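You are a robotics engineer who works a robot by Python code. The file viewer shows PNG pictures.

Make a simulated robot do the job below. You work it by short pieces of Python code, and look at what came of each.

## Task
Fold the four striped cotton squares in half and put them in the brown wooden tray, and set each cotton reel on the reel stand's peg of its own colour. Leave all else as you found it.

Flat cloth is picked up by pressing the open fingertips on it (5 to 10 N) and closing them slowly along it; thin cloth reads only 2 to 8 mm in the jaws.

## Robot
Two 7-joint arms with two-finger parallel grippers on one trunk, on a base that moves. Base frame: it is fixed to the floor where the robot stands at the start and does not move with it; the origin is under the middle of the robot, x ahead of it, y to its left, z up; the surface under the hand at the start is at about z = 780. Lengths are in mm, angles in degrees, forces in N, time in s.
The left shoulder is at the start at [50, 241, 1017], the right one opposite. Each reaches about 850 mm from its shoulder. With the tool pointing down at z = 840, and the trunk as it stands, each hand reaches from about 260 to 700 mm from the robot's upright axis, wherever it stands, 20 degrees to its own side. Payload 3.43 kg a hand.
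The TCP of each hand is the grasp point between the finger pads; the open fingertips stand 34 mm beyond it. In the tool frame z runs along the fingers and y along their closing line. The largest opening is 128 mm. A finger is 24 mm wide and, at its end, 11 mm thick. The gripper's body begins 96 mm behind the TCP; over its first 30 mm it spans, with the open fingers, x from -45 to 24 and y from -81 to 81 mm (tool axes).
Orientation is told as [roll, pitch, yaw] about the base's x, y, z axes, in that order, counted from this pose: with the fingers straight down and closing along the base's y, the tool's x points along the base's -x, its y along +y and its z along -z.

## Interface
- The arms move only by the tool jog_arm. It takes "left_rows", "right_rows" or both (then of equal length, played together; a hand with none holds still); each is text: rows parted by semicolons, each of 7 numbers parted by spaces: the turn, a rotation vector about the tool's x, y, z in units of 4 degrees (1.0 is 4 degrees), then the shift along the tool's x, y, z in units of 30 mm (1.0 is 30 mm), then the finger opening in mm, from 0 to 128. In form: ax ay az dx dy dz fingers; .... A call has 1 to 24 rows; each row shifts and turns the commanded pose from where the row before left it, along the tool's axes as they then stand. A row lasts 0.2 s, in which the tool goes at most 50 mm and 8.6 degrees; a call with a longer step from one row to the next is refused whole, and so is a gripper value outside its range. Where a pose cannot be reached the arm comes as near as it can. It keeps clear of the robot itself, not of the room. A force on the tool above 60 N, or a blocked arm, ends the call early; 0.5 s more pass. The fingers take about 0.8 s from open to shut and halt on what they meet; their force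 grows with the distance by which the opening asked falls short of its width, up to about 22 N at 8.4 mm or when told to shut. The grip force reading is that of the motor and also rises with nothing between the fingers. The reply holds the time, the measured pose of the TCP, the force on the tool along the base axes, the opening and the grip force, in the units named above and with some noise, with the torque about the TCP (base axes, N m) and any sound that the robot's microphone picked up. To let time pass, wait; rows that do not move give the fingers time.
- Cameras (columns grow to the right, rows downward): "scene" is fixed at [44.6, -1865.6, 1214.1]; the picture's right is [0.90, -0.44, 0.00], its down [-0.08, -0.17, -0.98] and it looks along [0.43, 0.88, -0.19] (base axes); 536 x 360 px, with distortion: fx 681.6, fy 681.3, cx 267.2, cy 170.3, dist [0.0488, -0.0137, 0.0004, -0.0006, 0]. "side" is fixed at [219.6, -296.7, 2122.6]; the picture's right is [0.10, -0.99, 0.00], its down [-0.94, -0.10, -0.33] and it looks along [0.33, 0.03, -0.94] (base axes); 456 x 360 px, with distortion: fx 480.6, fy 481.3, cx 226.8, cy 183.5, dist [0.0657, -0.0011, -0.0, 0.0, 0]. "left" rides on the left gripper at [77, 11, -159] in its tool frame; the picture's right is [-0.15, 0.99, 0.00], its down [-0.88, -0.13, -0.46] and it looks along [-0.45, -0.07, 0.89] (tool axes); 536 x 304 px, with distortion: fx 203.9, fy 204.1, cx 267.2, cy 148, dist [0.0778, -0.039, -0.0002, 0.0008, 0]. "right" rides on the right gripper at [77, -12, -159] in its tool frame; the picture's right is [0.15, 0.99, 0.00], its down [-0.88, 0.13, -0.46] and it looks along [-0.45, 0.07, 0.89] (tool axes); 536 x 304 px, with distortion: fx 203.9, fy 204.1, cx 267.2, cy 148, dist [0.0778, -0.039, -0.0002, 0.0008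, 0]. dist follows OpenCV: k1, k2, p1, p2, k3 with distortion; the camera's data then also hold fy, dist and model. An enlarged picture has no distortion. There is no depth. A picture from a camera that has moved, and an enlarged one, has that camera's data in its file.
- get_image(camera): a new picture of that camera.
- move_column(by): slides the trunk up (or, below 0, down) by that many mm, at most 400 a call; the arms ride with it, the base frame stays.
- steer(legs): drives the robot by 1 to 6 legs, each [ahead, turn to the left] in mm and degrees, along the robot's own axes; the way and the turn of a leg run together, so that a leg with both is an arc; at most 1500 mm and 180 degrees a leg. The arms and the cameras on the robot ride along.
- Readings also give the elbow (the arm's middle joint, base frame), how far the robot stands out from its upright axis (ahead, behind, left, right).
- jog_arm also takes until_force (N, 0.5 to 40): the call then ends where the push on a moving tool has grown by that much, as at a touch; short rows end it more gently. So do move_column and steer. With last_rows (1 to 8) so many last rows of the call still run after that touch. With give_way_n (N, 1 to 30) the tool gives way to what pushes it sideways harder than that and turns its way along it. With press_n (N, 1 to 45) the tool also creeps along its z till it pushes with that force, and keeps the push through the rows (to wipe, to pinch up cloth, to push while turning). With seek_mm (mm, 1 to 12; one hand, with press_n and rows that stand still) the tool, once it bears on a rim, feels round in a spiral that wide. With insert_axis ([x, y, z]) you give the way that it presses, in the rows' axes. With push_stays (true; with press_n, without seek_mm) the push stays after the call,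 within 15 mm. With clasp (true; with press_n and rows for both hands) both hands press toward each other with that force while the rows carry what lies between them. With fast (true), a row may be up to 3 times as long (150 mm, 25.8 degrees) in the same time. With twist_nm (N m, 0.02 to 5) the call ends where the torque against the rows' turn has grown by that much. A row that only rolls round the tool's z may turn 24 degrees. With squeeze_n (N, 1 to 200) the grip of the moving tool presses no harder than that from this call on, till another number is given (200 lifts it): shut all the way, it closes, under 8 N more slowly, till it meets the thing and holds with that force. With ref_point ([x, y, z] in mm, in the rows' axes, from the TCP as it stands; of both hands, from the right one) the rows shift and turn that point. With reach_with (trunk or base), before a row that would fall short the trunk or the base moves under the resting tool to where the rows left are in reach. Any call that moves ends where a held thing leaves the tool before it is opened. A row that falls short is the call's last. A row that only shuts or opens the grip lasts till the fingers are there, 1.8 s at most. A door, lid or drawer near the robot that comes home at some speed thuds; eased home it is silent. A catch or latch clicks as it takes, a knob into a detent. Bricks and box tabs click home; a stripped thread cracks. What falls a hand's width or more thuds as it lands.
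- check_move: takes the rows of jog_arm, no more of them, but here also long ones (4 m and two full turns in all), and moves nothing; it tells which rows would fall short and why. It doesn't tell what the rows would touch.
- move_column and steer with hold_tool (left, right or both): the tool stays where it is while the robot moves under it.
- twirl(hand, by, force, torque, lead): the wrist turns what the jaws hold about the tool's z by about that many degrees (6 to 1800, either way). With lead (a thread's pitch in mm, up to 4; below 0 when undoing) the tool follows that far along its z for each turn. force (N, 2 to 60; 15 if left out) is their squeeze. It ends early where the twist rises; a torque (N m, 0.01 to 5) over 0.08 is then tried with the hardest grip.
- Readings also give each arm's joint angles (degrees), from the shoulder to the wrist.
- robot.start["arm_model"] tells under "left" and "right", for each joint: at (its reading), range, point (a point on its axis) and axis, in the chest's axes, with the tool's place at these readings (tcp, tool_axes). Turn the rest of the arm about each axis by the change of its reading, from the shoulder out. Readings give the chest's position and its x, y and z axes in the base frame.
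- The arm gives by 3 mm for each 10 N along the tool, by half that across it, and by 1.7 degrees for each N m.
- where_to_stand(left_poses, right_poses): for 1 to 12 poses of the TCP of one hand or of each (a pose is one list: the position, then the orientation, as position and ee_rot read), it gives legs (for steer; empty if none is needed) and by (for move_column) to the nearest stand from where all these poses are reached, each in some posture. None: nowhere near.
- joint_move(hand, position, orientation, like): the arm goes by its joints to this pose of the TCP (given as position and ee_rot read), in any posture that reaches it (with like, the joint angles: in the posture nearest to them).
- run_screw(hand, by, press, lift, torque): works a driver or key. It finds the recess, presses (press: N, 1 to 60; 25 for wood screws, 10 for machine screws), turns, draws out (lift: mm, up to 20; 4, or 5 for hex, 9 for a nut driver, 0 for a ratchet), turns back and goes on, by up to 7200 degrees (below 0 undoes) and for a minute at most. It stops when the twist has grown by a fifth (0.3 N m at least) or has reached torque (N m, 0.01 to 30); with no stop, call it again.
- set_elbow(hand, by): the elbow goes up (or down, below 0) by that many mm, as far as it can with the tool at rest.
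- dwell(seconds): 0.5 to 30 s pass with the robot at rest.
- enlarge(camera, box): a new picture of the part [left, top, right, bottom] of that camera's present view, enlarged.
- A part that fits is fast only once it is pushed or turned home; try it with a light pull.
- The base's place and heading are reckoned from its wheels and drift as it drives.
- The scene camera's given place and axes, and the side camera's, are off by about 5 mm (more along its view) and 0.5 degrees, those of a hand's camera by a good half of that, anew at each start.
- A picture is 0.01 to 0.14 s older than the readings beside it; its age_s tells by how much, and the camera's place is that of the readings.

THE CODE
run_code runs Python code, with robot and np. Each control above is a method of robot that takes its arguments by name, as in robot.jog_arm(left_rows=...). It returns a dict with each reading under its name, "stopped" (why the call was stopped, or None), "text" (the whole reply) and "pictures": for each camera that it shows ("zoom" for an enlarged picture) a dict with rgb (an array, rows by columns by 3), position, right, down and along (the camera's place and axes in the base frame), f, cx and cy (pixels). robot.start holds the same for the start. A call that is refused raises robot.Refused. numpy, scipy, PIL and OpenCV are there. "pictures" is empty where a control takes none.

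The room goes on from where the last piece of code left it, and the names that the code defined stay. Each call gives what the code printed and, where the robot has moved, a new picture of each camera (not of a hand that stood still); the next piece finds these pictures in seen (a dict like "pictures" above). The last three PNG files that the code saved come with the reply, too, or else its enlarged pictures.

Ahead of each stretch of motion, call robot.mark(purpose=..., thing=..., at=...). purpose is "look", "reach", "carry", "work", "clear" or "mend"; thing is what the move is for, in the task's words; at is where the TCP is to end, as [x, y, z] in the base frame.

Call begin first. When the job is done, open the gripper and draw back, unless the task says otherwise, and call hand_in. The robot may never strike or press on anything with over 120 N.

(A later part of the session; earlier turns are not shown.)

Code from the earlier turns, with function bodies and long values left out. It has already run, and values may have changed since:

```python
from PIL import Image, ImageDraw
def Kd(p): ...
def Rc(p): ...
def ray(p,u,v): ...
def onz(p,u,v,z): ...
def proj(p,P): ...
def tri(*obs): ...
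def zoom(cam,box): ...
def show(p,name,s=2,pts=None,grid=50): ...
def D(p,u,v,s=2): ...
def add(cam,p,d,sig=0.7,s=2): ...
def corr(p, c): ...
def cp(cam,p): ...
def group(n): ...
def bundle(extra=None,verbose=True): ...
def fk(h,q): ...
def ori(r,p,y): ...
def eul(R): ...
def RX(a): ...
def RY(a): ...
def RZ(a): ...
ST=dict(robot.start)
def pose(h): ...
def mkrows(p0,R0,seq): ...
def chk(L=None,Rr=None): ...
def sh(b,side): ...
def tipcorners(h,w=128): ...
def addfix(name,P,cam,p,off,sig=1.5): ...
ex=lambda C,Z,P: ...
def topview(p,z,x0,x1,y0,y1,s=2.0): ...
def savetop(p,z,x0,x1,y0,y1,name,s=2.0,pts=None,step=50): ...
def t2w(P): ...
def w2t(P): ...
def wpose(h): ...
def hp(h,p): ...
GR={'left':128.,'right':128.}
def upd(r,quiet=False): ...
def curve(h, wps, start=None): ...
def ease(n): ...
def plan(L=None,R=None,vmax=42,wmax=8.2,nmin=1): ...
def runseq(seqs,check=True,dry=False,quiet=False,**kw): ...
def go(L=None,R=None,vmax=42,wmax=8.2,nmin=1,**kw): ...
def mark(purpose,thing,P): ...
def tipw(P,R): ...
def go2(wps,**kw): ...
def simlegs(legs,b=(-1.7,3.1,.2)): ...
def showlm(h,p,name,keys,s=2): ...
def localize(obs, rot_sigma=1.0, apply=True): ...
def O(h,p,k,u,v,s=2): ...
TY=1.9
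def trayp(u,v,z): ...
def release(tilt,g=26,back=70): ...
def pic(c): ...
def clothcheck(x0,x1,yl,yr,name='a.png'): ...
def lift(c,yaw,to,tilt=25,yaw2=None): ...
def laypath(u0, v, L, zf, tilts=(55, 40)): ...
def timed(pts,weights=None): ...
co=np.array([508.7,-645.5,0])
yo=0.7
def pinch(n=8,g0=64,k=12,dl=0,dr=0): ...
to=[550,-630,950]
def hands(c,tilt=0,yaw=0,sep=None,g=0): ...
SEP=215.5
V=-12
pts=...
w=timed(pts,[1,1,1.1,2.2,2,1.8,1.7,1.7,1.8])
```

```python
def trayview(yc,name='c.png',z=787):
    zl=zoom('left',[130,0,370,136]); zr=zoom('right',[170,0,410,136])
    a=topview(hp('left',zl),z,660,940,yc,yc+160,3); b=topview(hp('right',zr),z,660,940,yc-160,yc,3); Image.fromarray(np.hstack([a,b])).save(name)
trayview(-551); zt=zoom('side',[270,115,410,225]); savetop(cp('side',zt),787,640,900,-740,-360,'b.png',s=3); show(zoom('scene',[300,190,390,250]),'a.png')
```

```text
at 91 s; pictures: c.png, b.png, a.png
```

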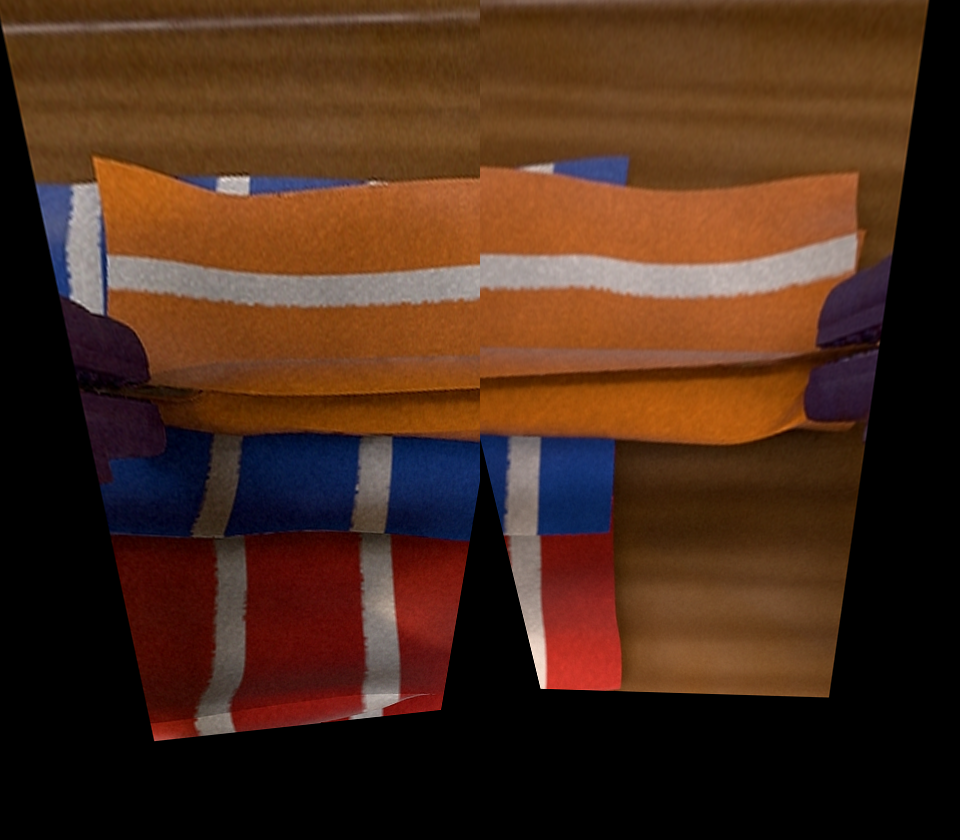

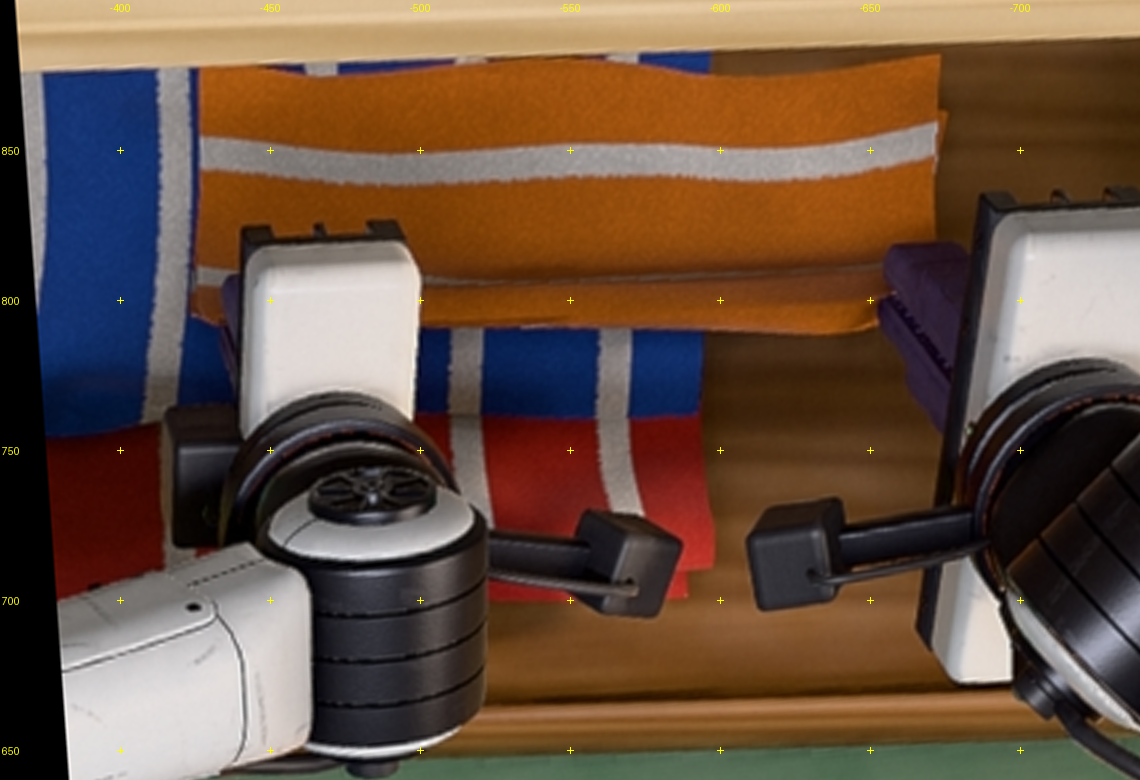

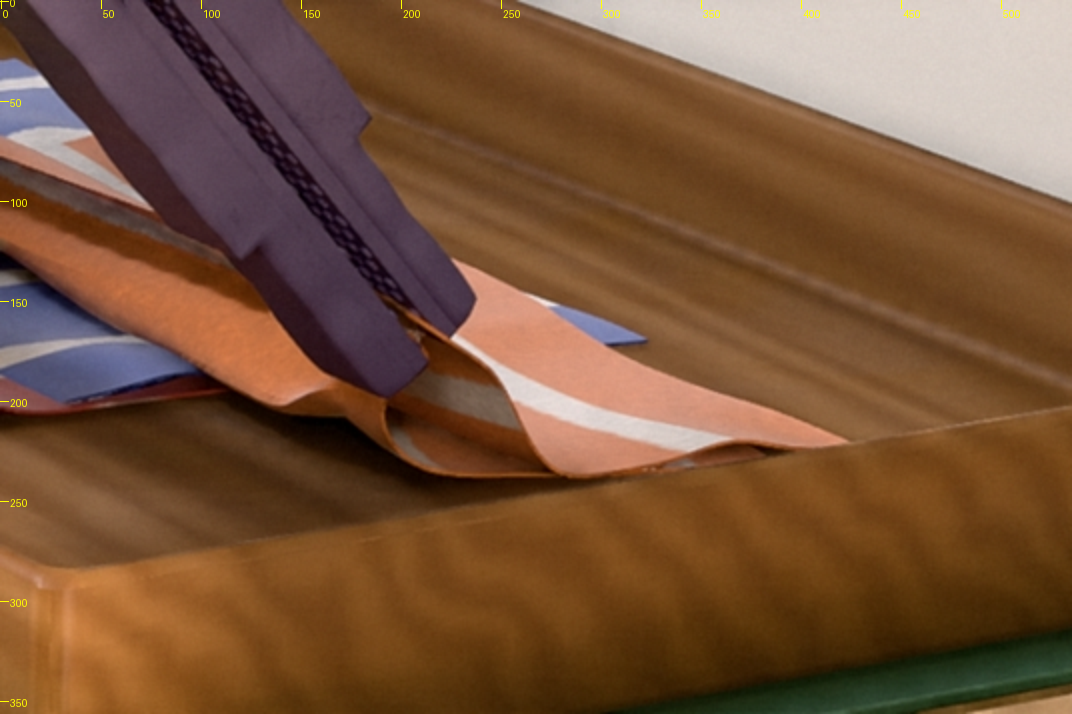

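```python
e=(trayp(-38,V,815),42,TY)
mark('carry','orange striped cotton square',hands(*e)[0][0])
go2([(1,*e)],vmax=9)
trayview(-551); zt=zoom('side',[270,115,410,225]); savetop(cp('side',zt),787,640,900,-740,-360,'b.png',s=3); show(zoom('scene',[280,190,370,250]),'a.png')
```

```text
t 92.9 stopped: None
  left [ 734.9 -444.9  839.9] [-41.6   0.1  91.7] F [0.3, -1.8, -1.3] w 2.5 21.6 q [109.9, 1.5, -117.4, 79.6, -109.0, 65.7, 4.7] el [476.0, -183.0, 1115.0]
  right [ 742.  -661.6  840.1] [ 41.9  -0.2 -87.9] F [1.8, 4.9, 0.7] w 2.8 5.5 q [110.8, 41.7, -120.0, 93.6, -110.5, 44.1, -33.5] el [349.0, -840.0, 1095.0]
   left joints allow a turn about the tool's z of [180.0, -200.0]
   right joints allow a turn about the tool's z of [220.0, -140.0]
  base [108.5, -381.9, -5.5] chest [111.1, -380.9, 1017.8]
at 93 s; pictures: scene, right, left, side, c.png, b.png, a.png
```

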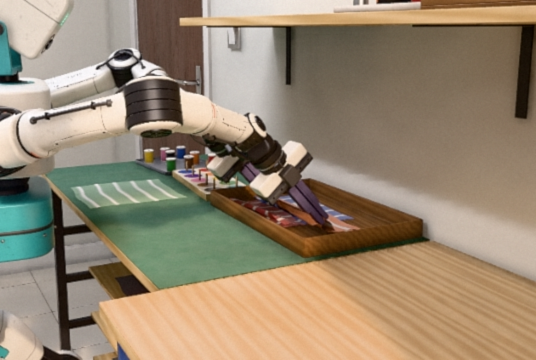

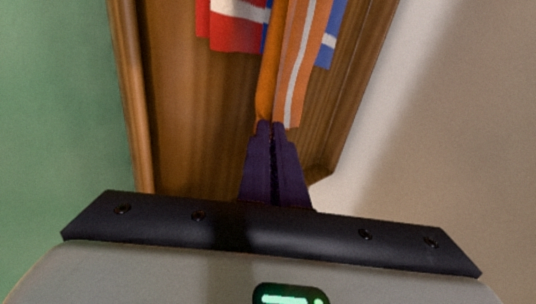

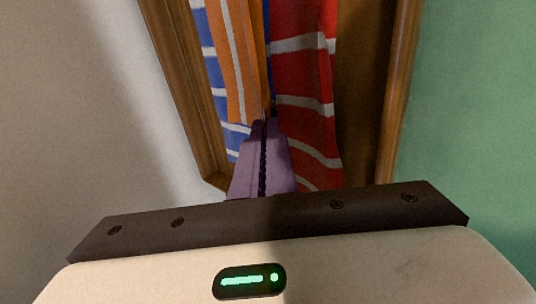

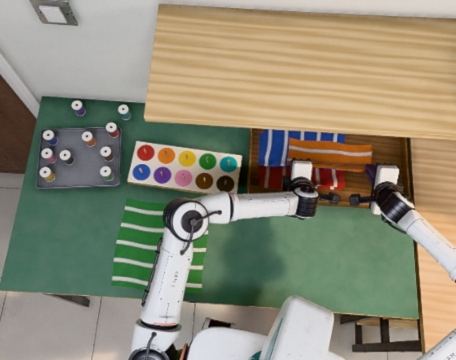

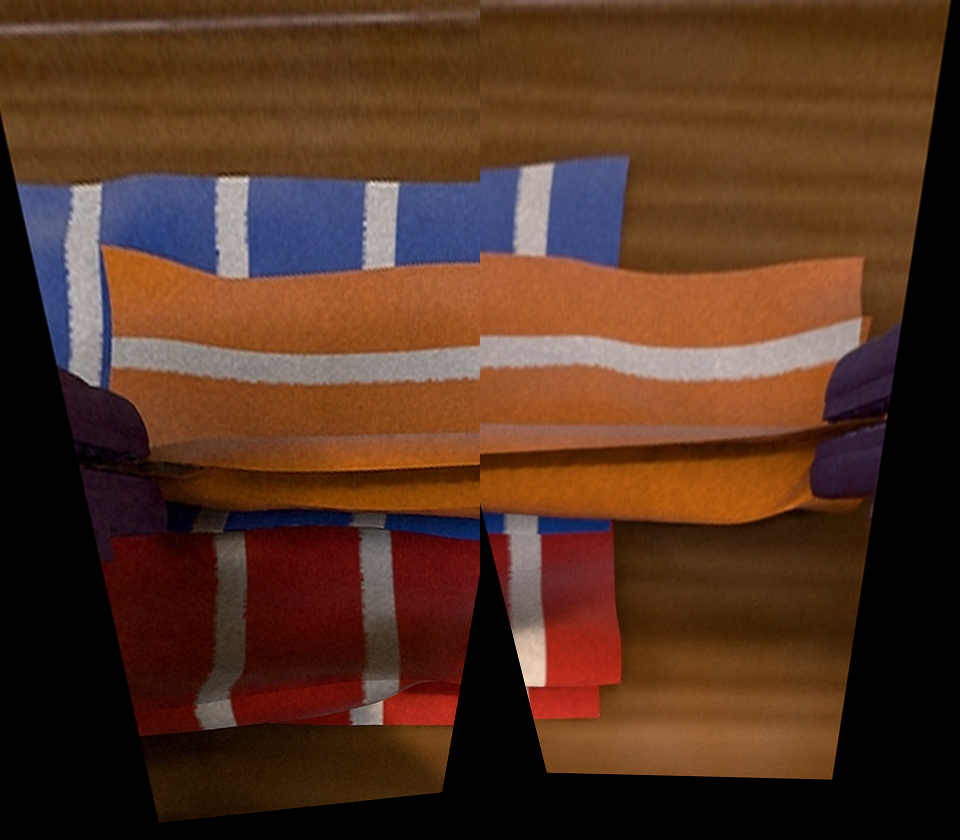

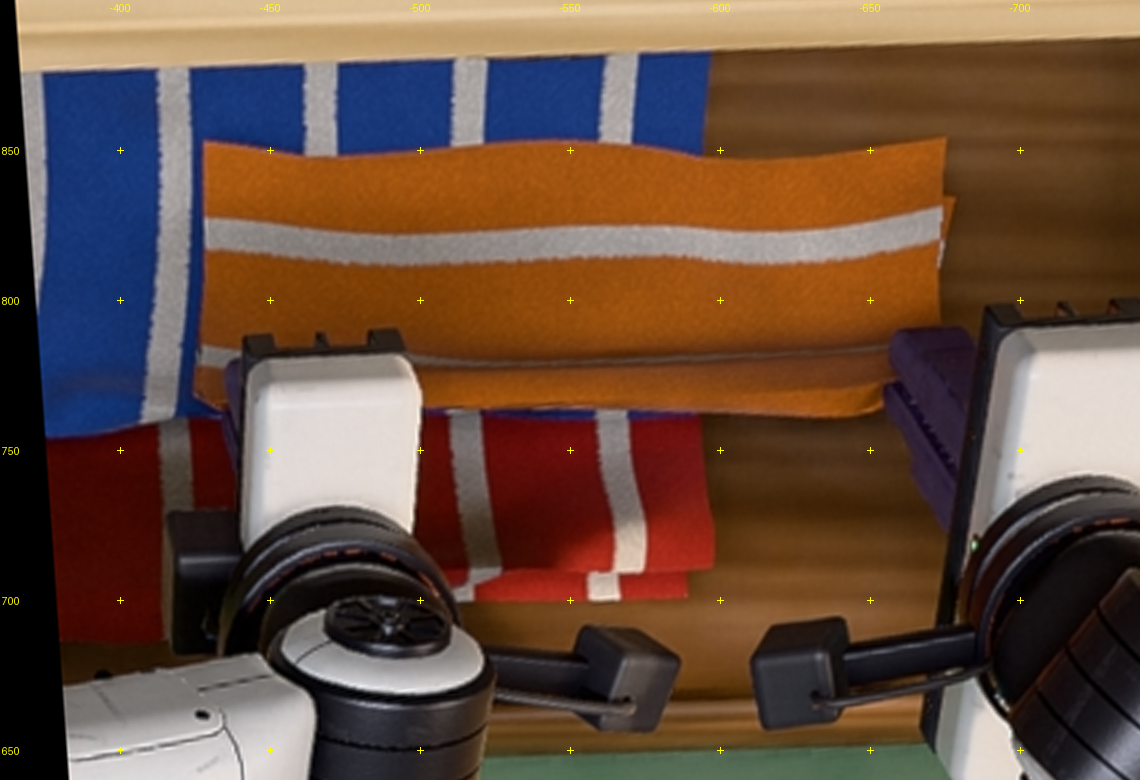

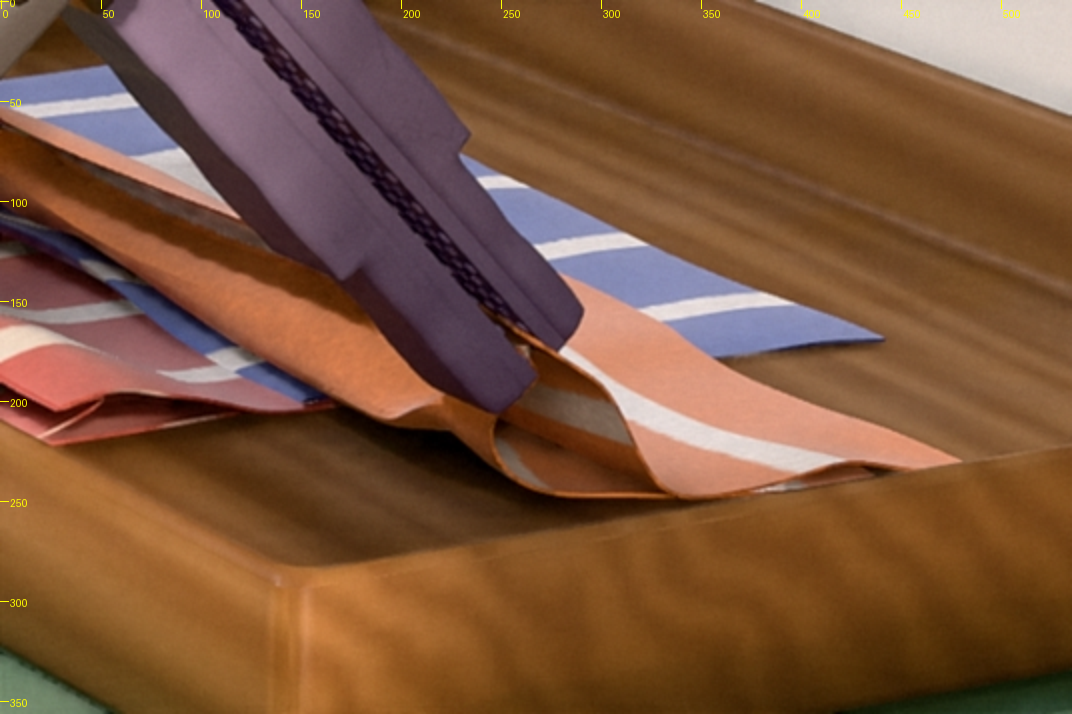

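```python
s=release(42,g=24,back=75); mark('clear','orange striped cotton square',s['left'][-1][0]); runseq(s)
SEP=218
trayview(-551); zt=zoom('side',[270,115,410,225]); savetop(cp('side',zt),787,640,900,-740,-360,'b.png',s=3); show(zoom('scene',[250,175,380,262]),'a.png')
```

```text
t 95.4 stopped: None
  left [ 683.9 -446.4  906.6] [-41.9  -0.4  91.7] F [-0.5, 0.0, -0.2] w 24.5 0.2 q [118.7, 3.7, -111.7, 89.5, -103.6, 73.7, 6.8] el [459.0, -170.0, 1160.0]
  right [ 691.6 -663.7  908. ] [ 41.9  -0.1 -87.9] F [0.1, 2.4, -2.4] w 23.8 0.0 q [120.3, 49.3, -117.0, 105.2, -105.7, 53.4, -35.1] el [307.0, -866.0, 1119.0]
   left joints allow a turn about the tool's z of [180.0, -170.0]
   right joints allow a turn about the tool's z of [210.0, -140.0]
  base [108.5, -381.9, -5.5] chest [111.3, -381.0, 1017.7]
at 95 s; pictures: scene, right, left, side, c.png, b.png, a.png
```

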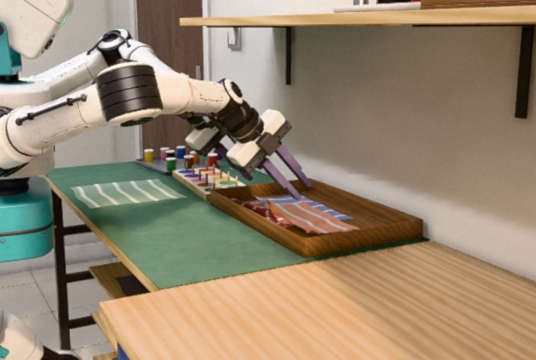

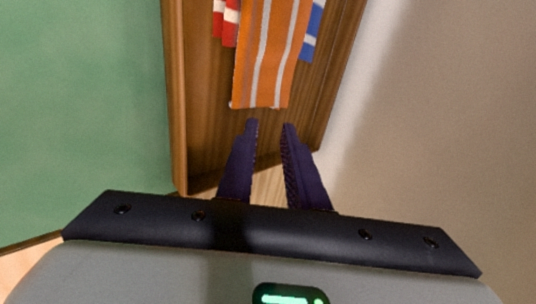

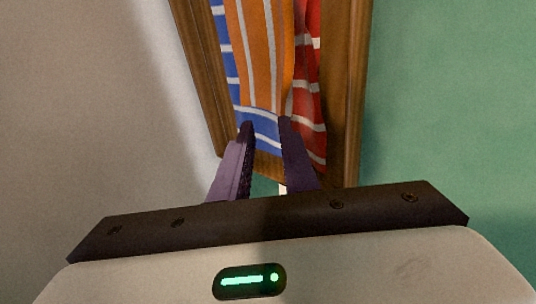

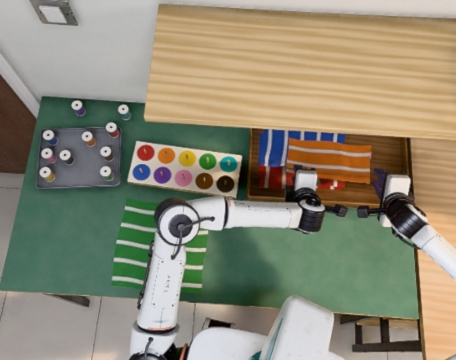

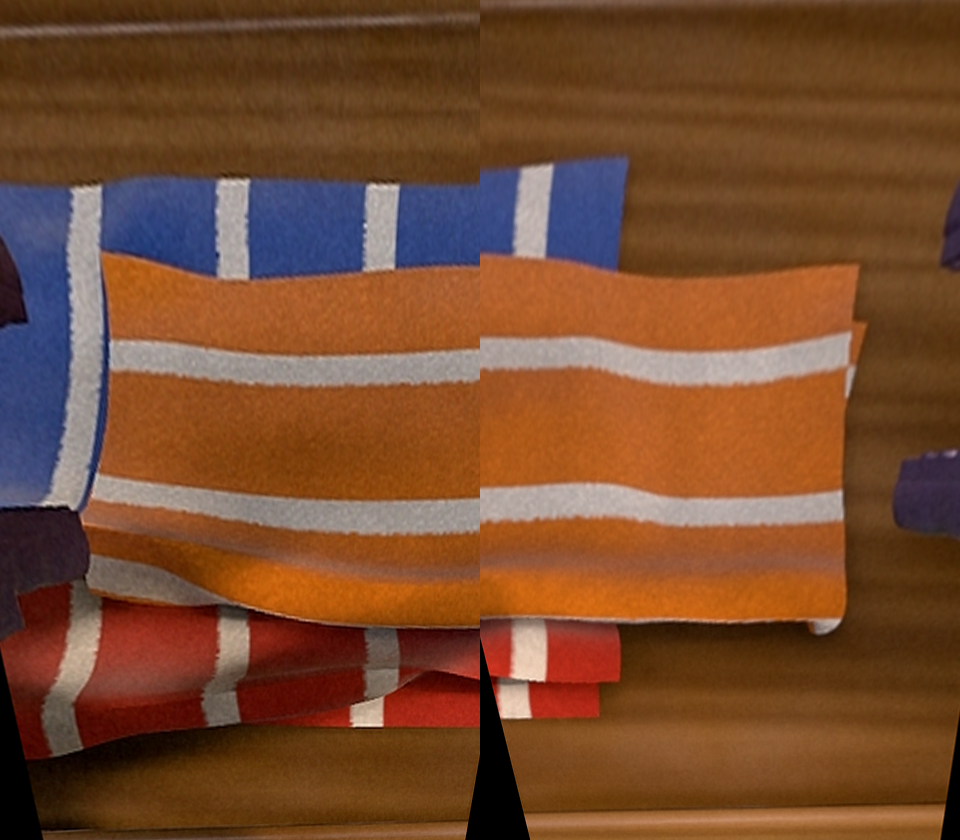

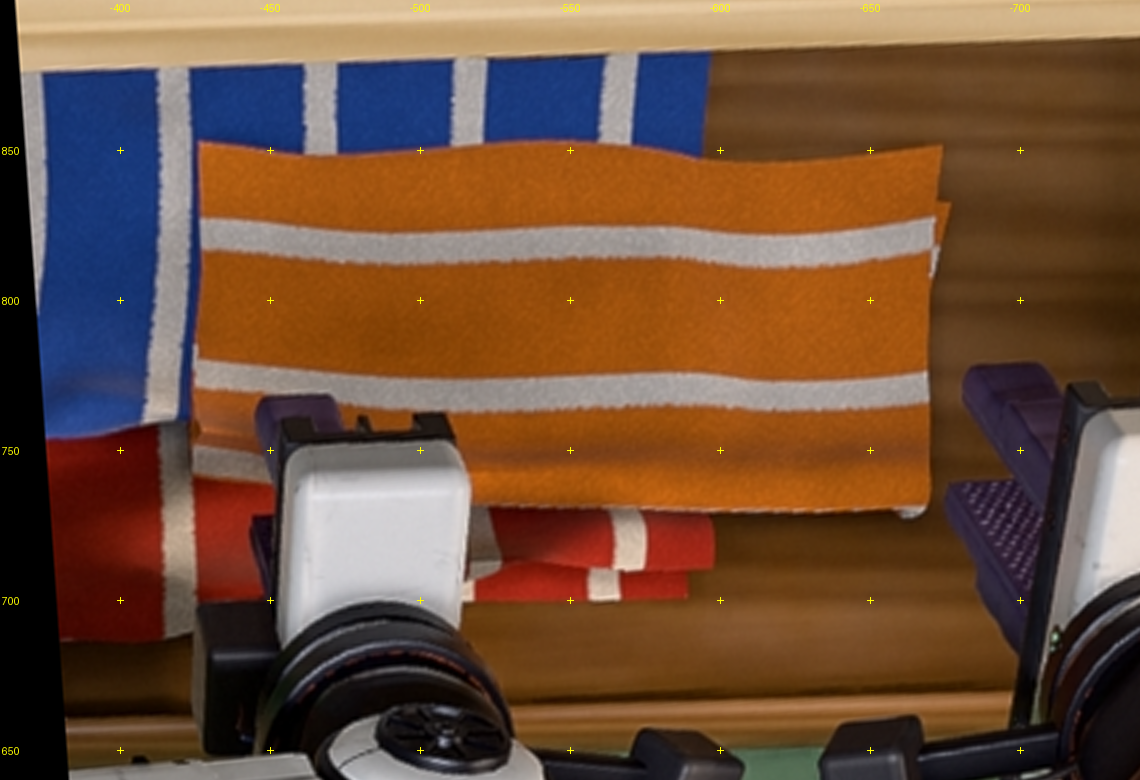

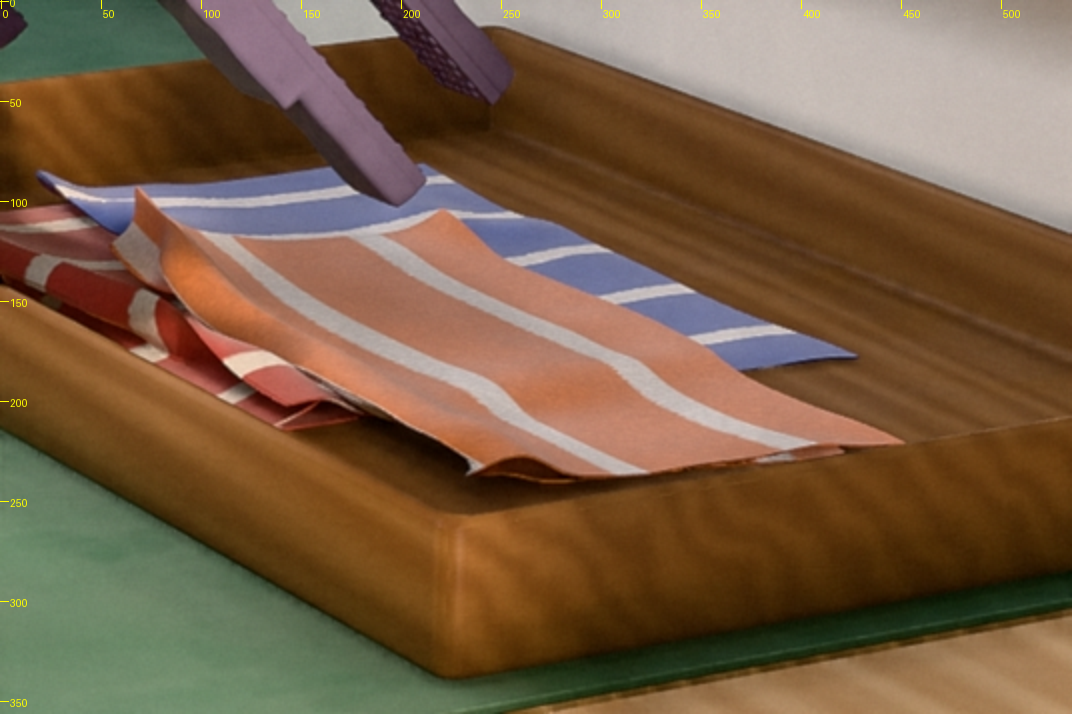

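```python
show(zoom('left',[205,70,315,135]),'a.png'); show(zoom('scene',[255,185,345,245]),'b.png'); show(zoom('side',[255,125,331,185]),'c.png')
```

```text
at 95 s; pictures: a.png, b.png, c.png
```

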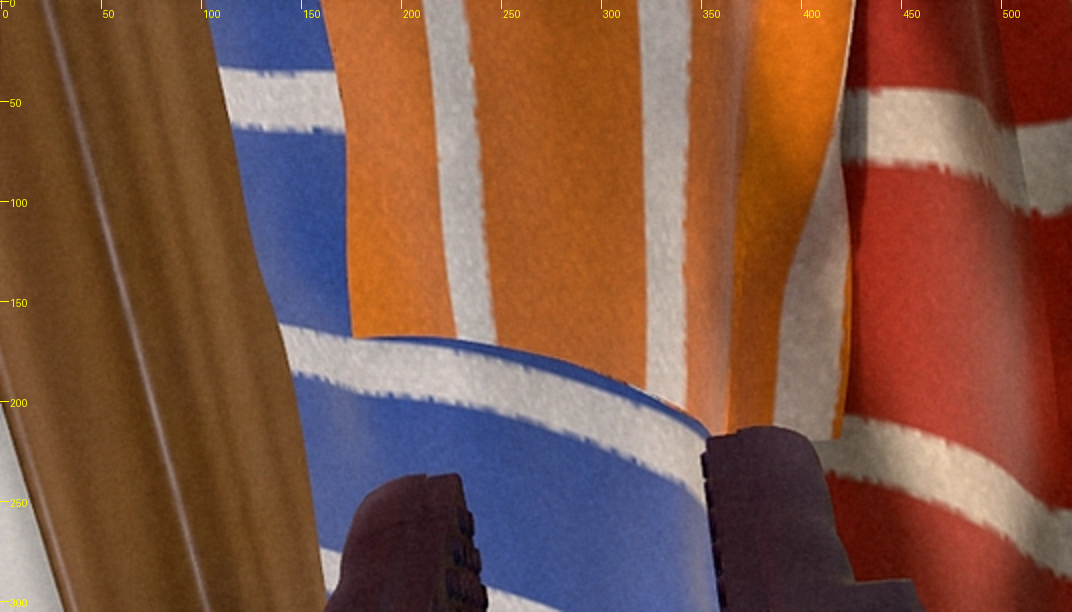

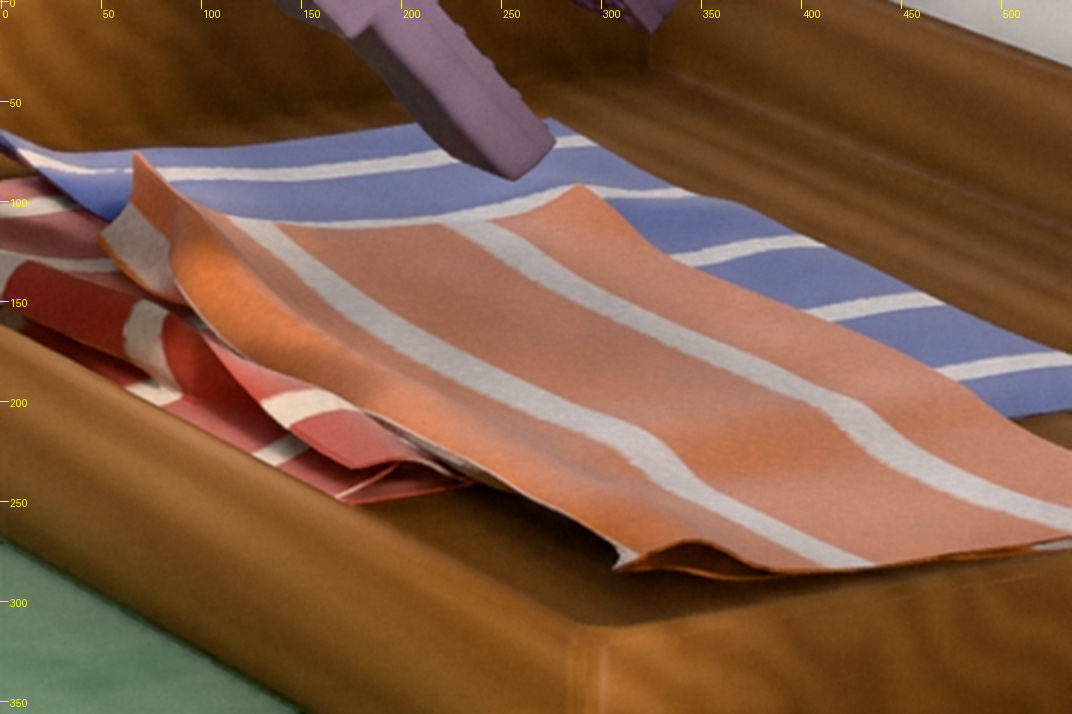

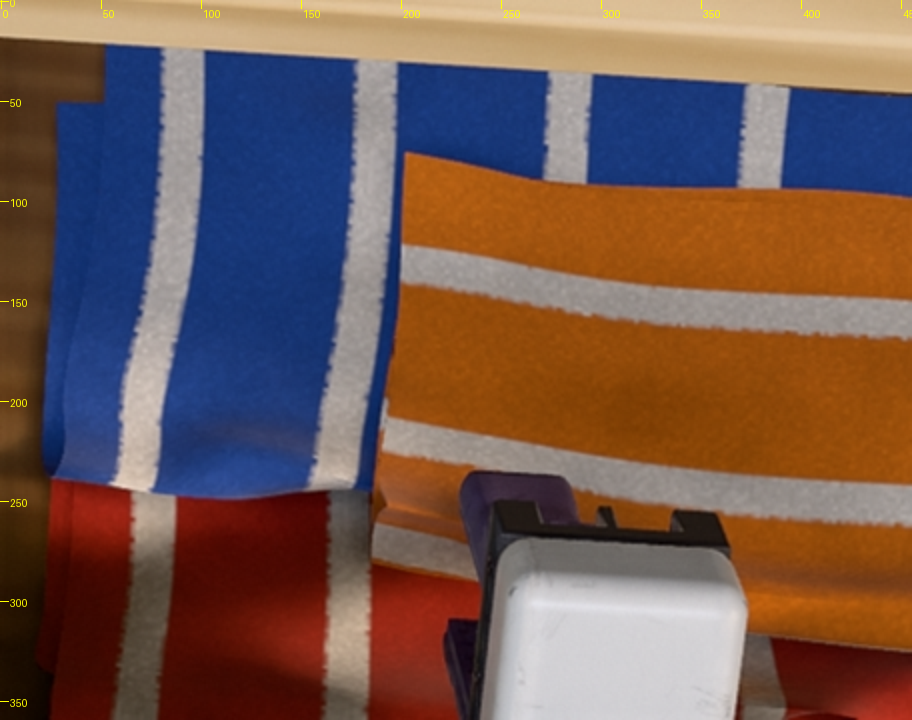

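```python
cg=np.array([490.3,-90.5,0]); yg=0.7
w=[(.3,[610,-440,890],28,yg,218,40),(.7,[510,-160,855],6,yg,218,64),(.88,[491,-95,815],1,yg,218,64),(1,[*cg[:2],788],0,yg,218,64)]
go2(w,vmax=44,wmax=7,dry=True)
mark('reach','green striped cotton square',hands([*cg[:2],788],0,yg)[0][0])
go2(w,vmax=44,wmax=7)
clothcheck(340,640,18,-200)
```

```text
CHECK 21 right hand would fall short: row 16, 17, 18, 19 (row 16: the arm would meet the robot's body; short by 18.0 mm and 1.0 degrees; no clear posture reaches the last pose from here; it does with the tool turned by [11.0, -10.0, 0.0] degrees about the base axes; with reach_with the robot looks for a place from which the rows are in reach)
CHECK 21 right hand would fall short: row 16, 17, 18, 19 (row 16: the arm would meet the robot's body; short by 18.0 mm and 1.0 degrees; no clear posture reaches the last pose from here; it does with the tool turned by [11.0, -10.0, 0.0] degrees about the base axes; with reach_with the robot looks for a place from which the rows are in reach)
Traceback (most recent call last):
  File "code46", line 6, in <module>
    go2(w,vmax=44,wmax=7)
    ~~~^^^^^^^^^^^^^^^^^^
  File "code21", line 14, in go2
    return go(L,R,**kw)
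  File "code15", line 63, in go
    def go(L=None,R=None,vmax=42,wmax=8.2,nmin=1,**kw): return runseq(plan(L,R,vmax,wmax,nmin),**kw)
                                                               ~~~~~~^^^^^^^^^^^^^^^^^^^^^^^^^^^^^^^
  File "code15", line 56, in runseq
    raise RuntimeError('not in reach')
RuntimeError: not in reach
at 95 s; pictures: scene, side
```

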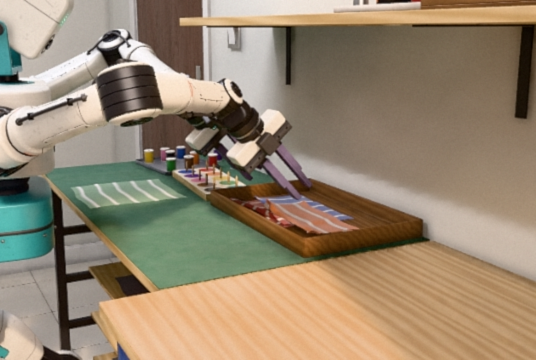

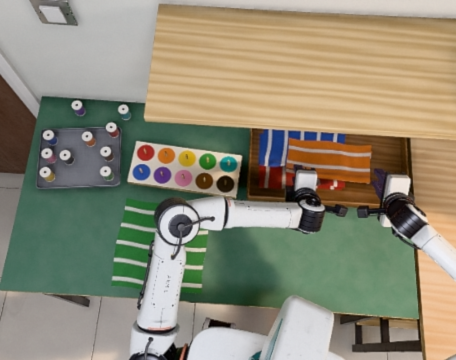

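```python
B=t2w([*ST['robot x, y, heading'][:2],0])
def virt(P,R,dh):   # pose as it would be relative to the present base, were the base turned by dh
    return B+RZ(-dh)@(np.array(P)-B),RZ(-dh)@R
def chkv(poses,dh):
    L=[];Rr=[]
    for a in poses:
        l,r=hands(*a); L.append((*virt(l[0],l[1],dh),64)); Rr.append((*virt(r[0],r[1],dh),64))
    return robot.check_move(left_rows=mkrows(*wpose('left'),L),right_rows=mkrows(*wpose('right'),Rr))['text']
for dh in (10,13,16,19):
    print(dh,chkv([([600,-250,880],25,8),([510,-120,850],5,2),([*cg[:2],781],0,yg),([*cg[:2],850],8,yg),([540,-130,950],30,yg),(trayp(-170,200,953),38,TY),(trayp(-40,90,951),52,TY),(trayp(110,60,914),62,TY),(trayp(40,60,855),49,TY),(trayp(-20,60,820),42,TY)],dh))
```

```text
10 every row is in reach
13 every row is in reach
16 every row is in reach
19 left hand would fall short: row 8, 9 (row 8: the arm would meet the robot's body; short by 35.0 mm and 2.0 degrees; the last pose is in reach with the trunk moved by 50.0 mm; with reach_with the robot looks for a place from which the rows are in reach)
at 95 s; pictures: scene, side
```

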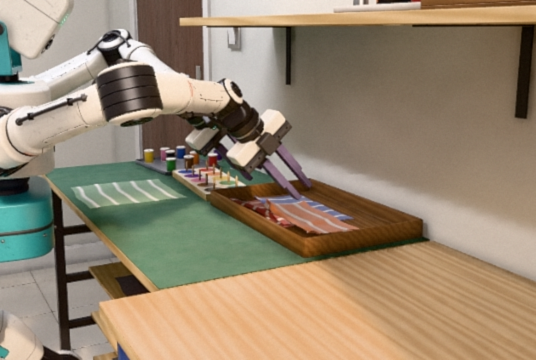

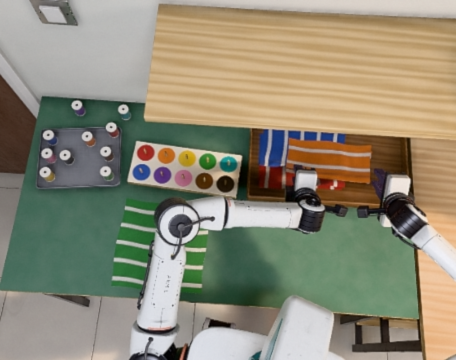

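```python
mark('reach','green striped cotton square',hands([*cg[:2],788],0,yg)[0][0])
upd(robot.steer(legs=[[0,12]]),quiet=True); print(ST['robot x, y, heading'],wpose('left')[0],wpose('right')[0])
w=[(.3,[625,-325,885],30,9,218,40),(.7,[512,-150,853],7,2,218,64),(.88,[491,-95,815],1,yg,218,64),(1,[*cg[:2],790],0,yg,218,64)]
go2(w,vmax=42,wmax=7)
clothcheck(340,640,18,-200)
```

```text
[111.5, -380.0, 6.5] [ 687.5 -327.9  906.9] [ 740.4 -538.6  907.6]
t 100.2 stopped: None
  left [488.9  19.2 823.7] [-0.2 -0.  90.7] F [0.4, -0.2, 0.9] w 64.4 0.0 q [120.7, 69.8, -118.4, 111.5, -80.4, 86.7, -56.1] el [211.0, 160.0, 1072.0]
  right [ 491.4 -199.3  822.9] [  0.    0.  -89.3] F [-1.5, 1.2, 0.9] w 63.7 0.2 q [109.1, -12.4, -103.7, 75.0, -66.8, 78.5, -2.4] el [460.0, -497.0, 1111.0]
   left joints allow a turn about the tool's z of [110.0, -230.0]
   right joints allow a turn about the tool's z of [90.0, -170.0]
  base [111.5, -380.0, 6.5] chest [111.1, -381.0, 1017.7]
at 100 s; pictures: scene, right, left, side, a.png
```

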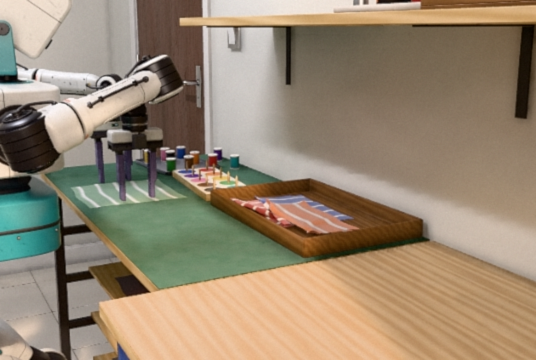

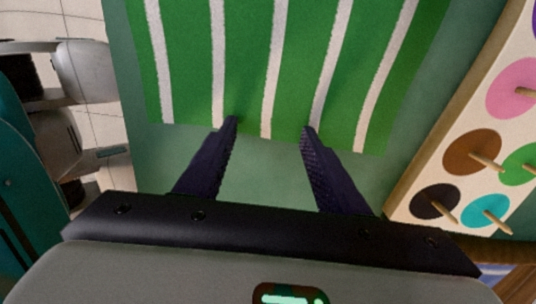

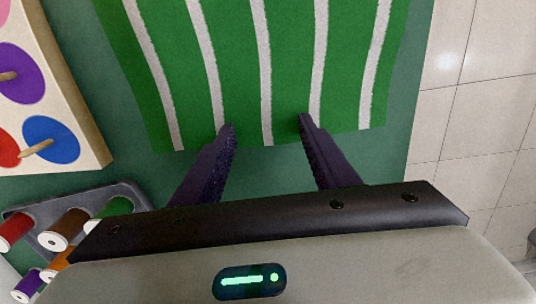

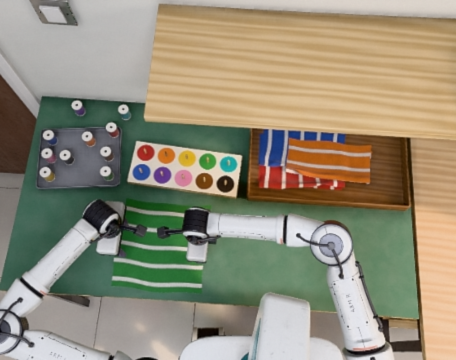

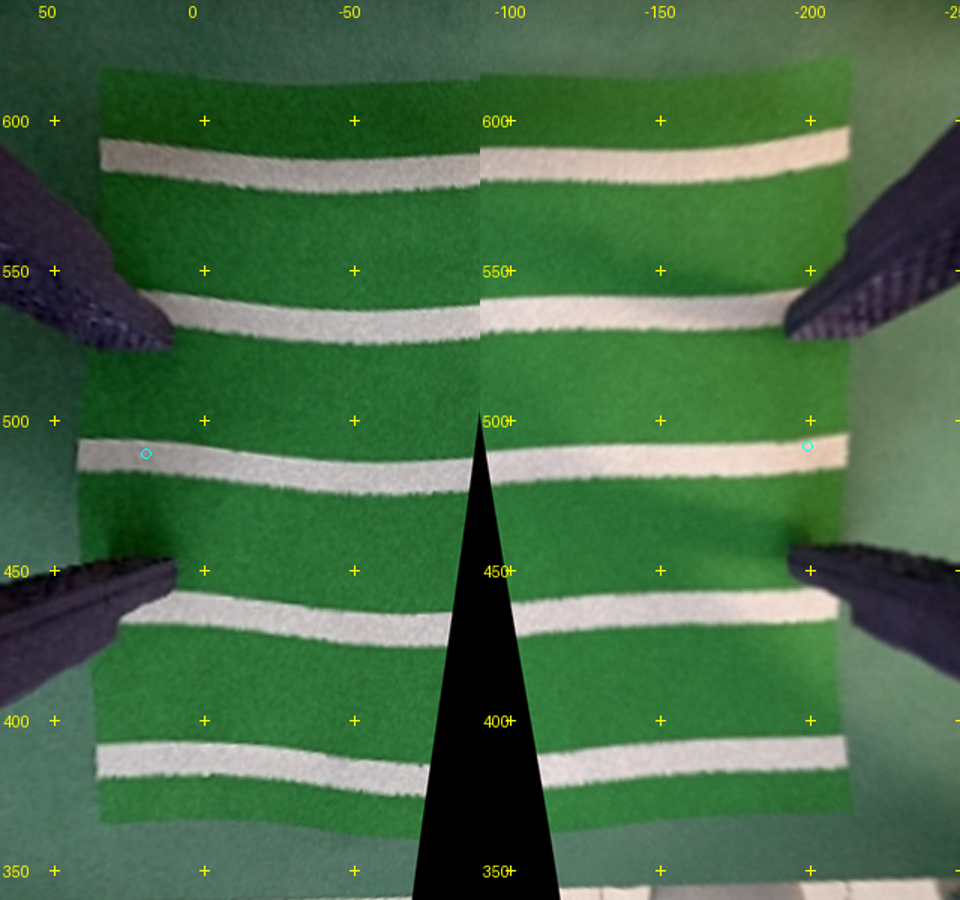

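```python
mark('work','green striped cotton square',hands([492,-90,781],0,yg)[0][0])
r=pinch(dl=2.5,dr=1.8)
clothcheck(340,640,18,-200); show(zoom('scene',[65,150,205,244]),'b.png')
```

```text
t 116.0 stopped: None
  left [491.7  17.9 815.5] [-0.2 -0.1 90.7] F [-0.6, -0.9, 7.7] w 2.7 16.2 q [118.5, 69.3, -117.8, 111.0, -81.4, 85.7, -55.8] el [215.0, 159.0, 1070.0]
  right [ 493.2 -198.1  815.2] [  0.2   0.1 -89.4] F [-0.2, 1.9, 10.0] w 2.9 7.8 q [108.2, -12.9, -104.3, 74.4, -67.7, 77.9, -2.4] el [461.0, -495.0, 1106.0]
   left_mean force [0.06, -0.01, 7.7]
   right_mean force [-0.65, 1.27, 7.56]
   left joints allow a turn about the tool's z of [110.0, -230.0]
   right joints allow a turn about the tool's z of [100.0, -170.0]
  base [111.5, -380.0, 6.5] chest [110.3, -381.5, 1017.8]
at 116 s; pictures: scene, right, left, side, a.png, b.png
```

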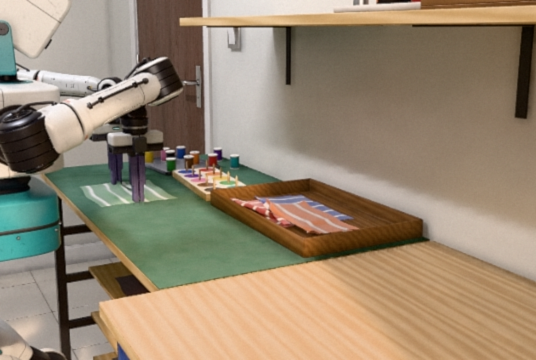

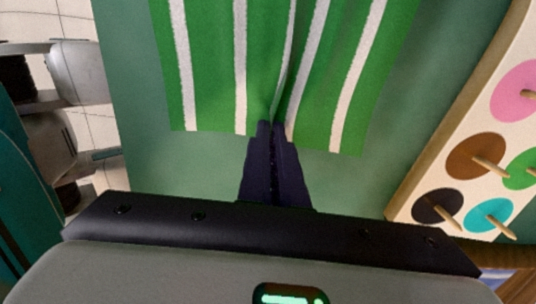

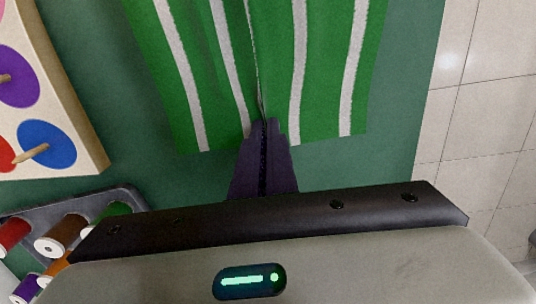

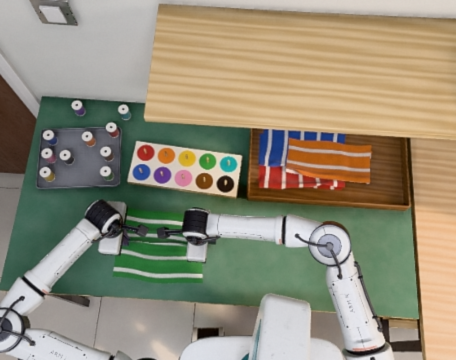

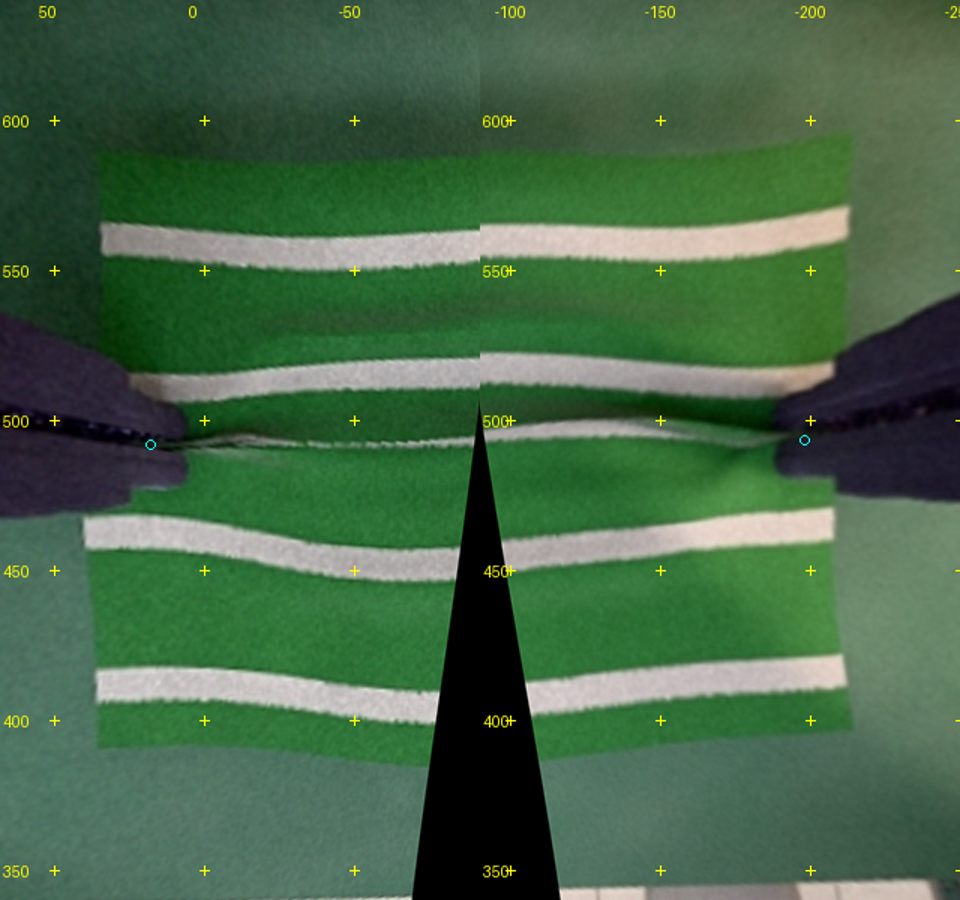

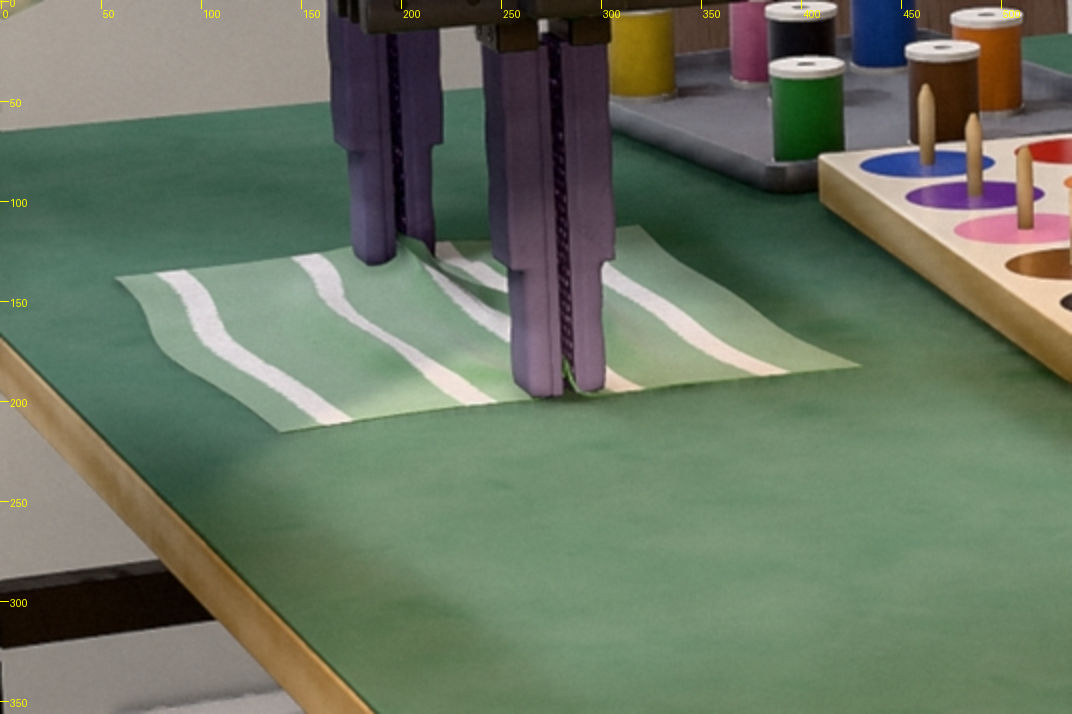

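```python
SEP=216; to=[540,-130,952]
mark('work','green striped cotton square',hands(to,28,yg)[0][0])
lift([492.4,-90.2],0.5,to,28)
show(zoom('scene',[90,95,240,196]),'a.png'); zt=zoom('side',[240,115,410,225]); savetop(cp('side',zt),790,640,900,-720,-300,'b.png',s=2.6)
```

```text
t 119.3 stopped: None
  left [523.3 -21.3 979.3] [-27.8   0.4  90.5] F [-1.5, -0.8, -1.2] w 2.7 16.5 q [133.6, 72.2, -104.0, 120.9, -83.4, 86.6, -46.4] el [185.0, 161.0, 1093.0]
  right [ 525.9 -238.5  977.8] [ 27.7  -0.2 -89.4] F [-1.7, 5.0, 0.7] w 2.8 8.0 q [131.4, -5.0, -98.3, 89.0, -75.9, 83.5, 6.3] el [414.0, -541.0, 1220.0]
   left joints allow a turn about the tool's z of [120.0, -220.0]
   right joints allow a turn about the tool's z of [170.0, -180.0]
  base [111.5, -380.0, 6.5] chest [111.2, -380.9, 1018.7]
at 120 s; pictures: scene, right, left, side, a.png, b.png
```

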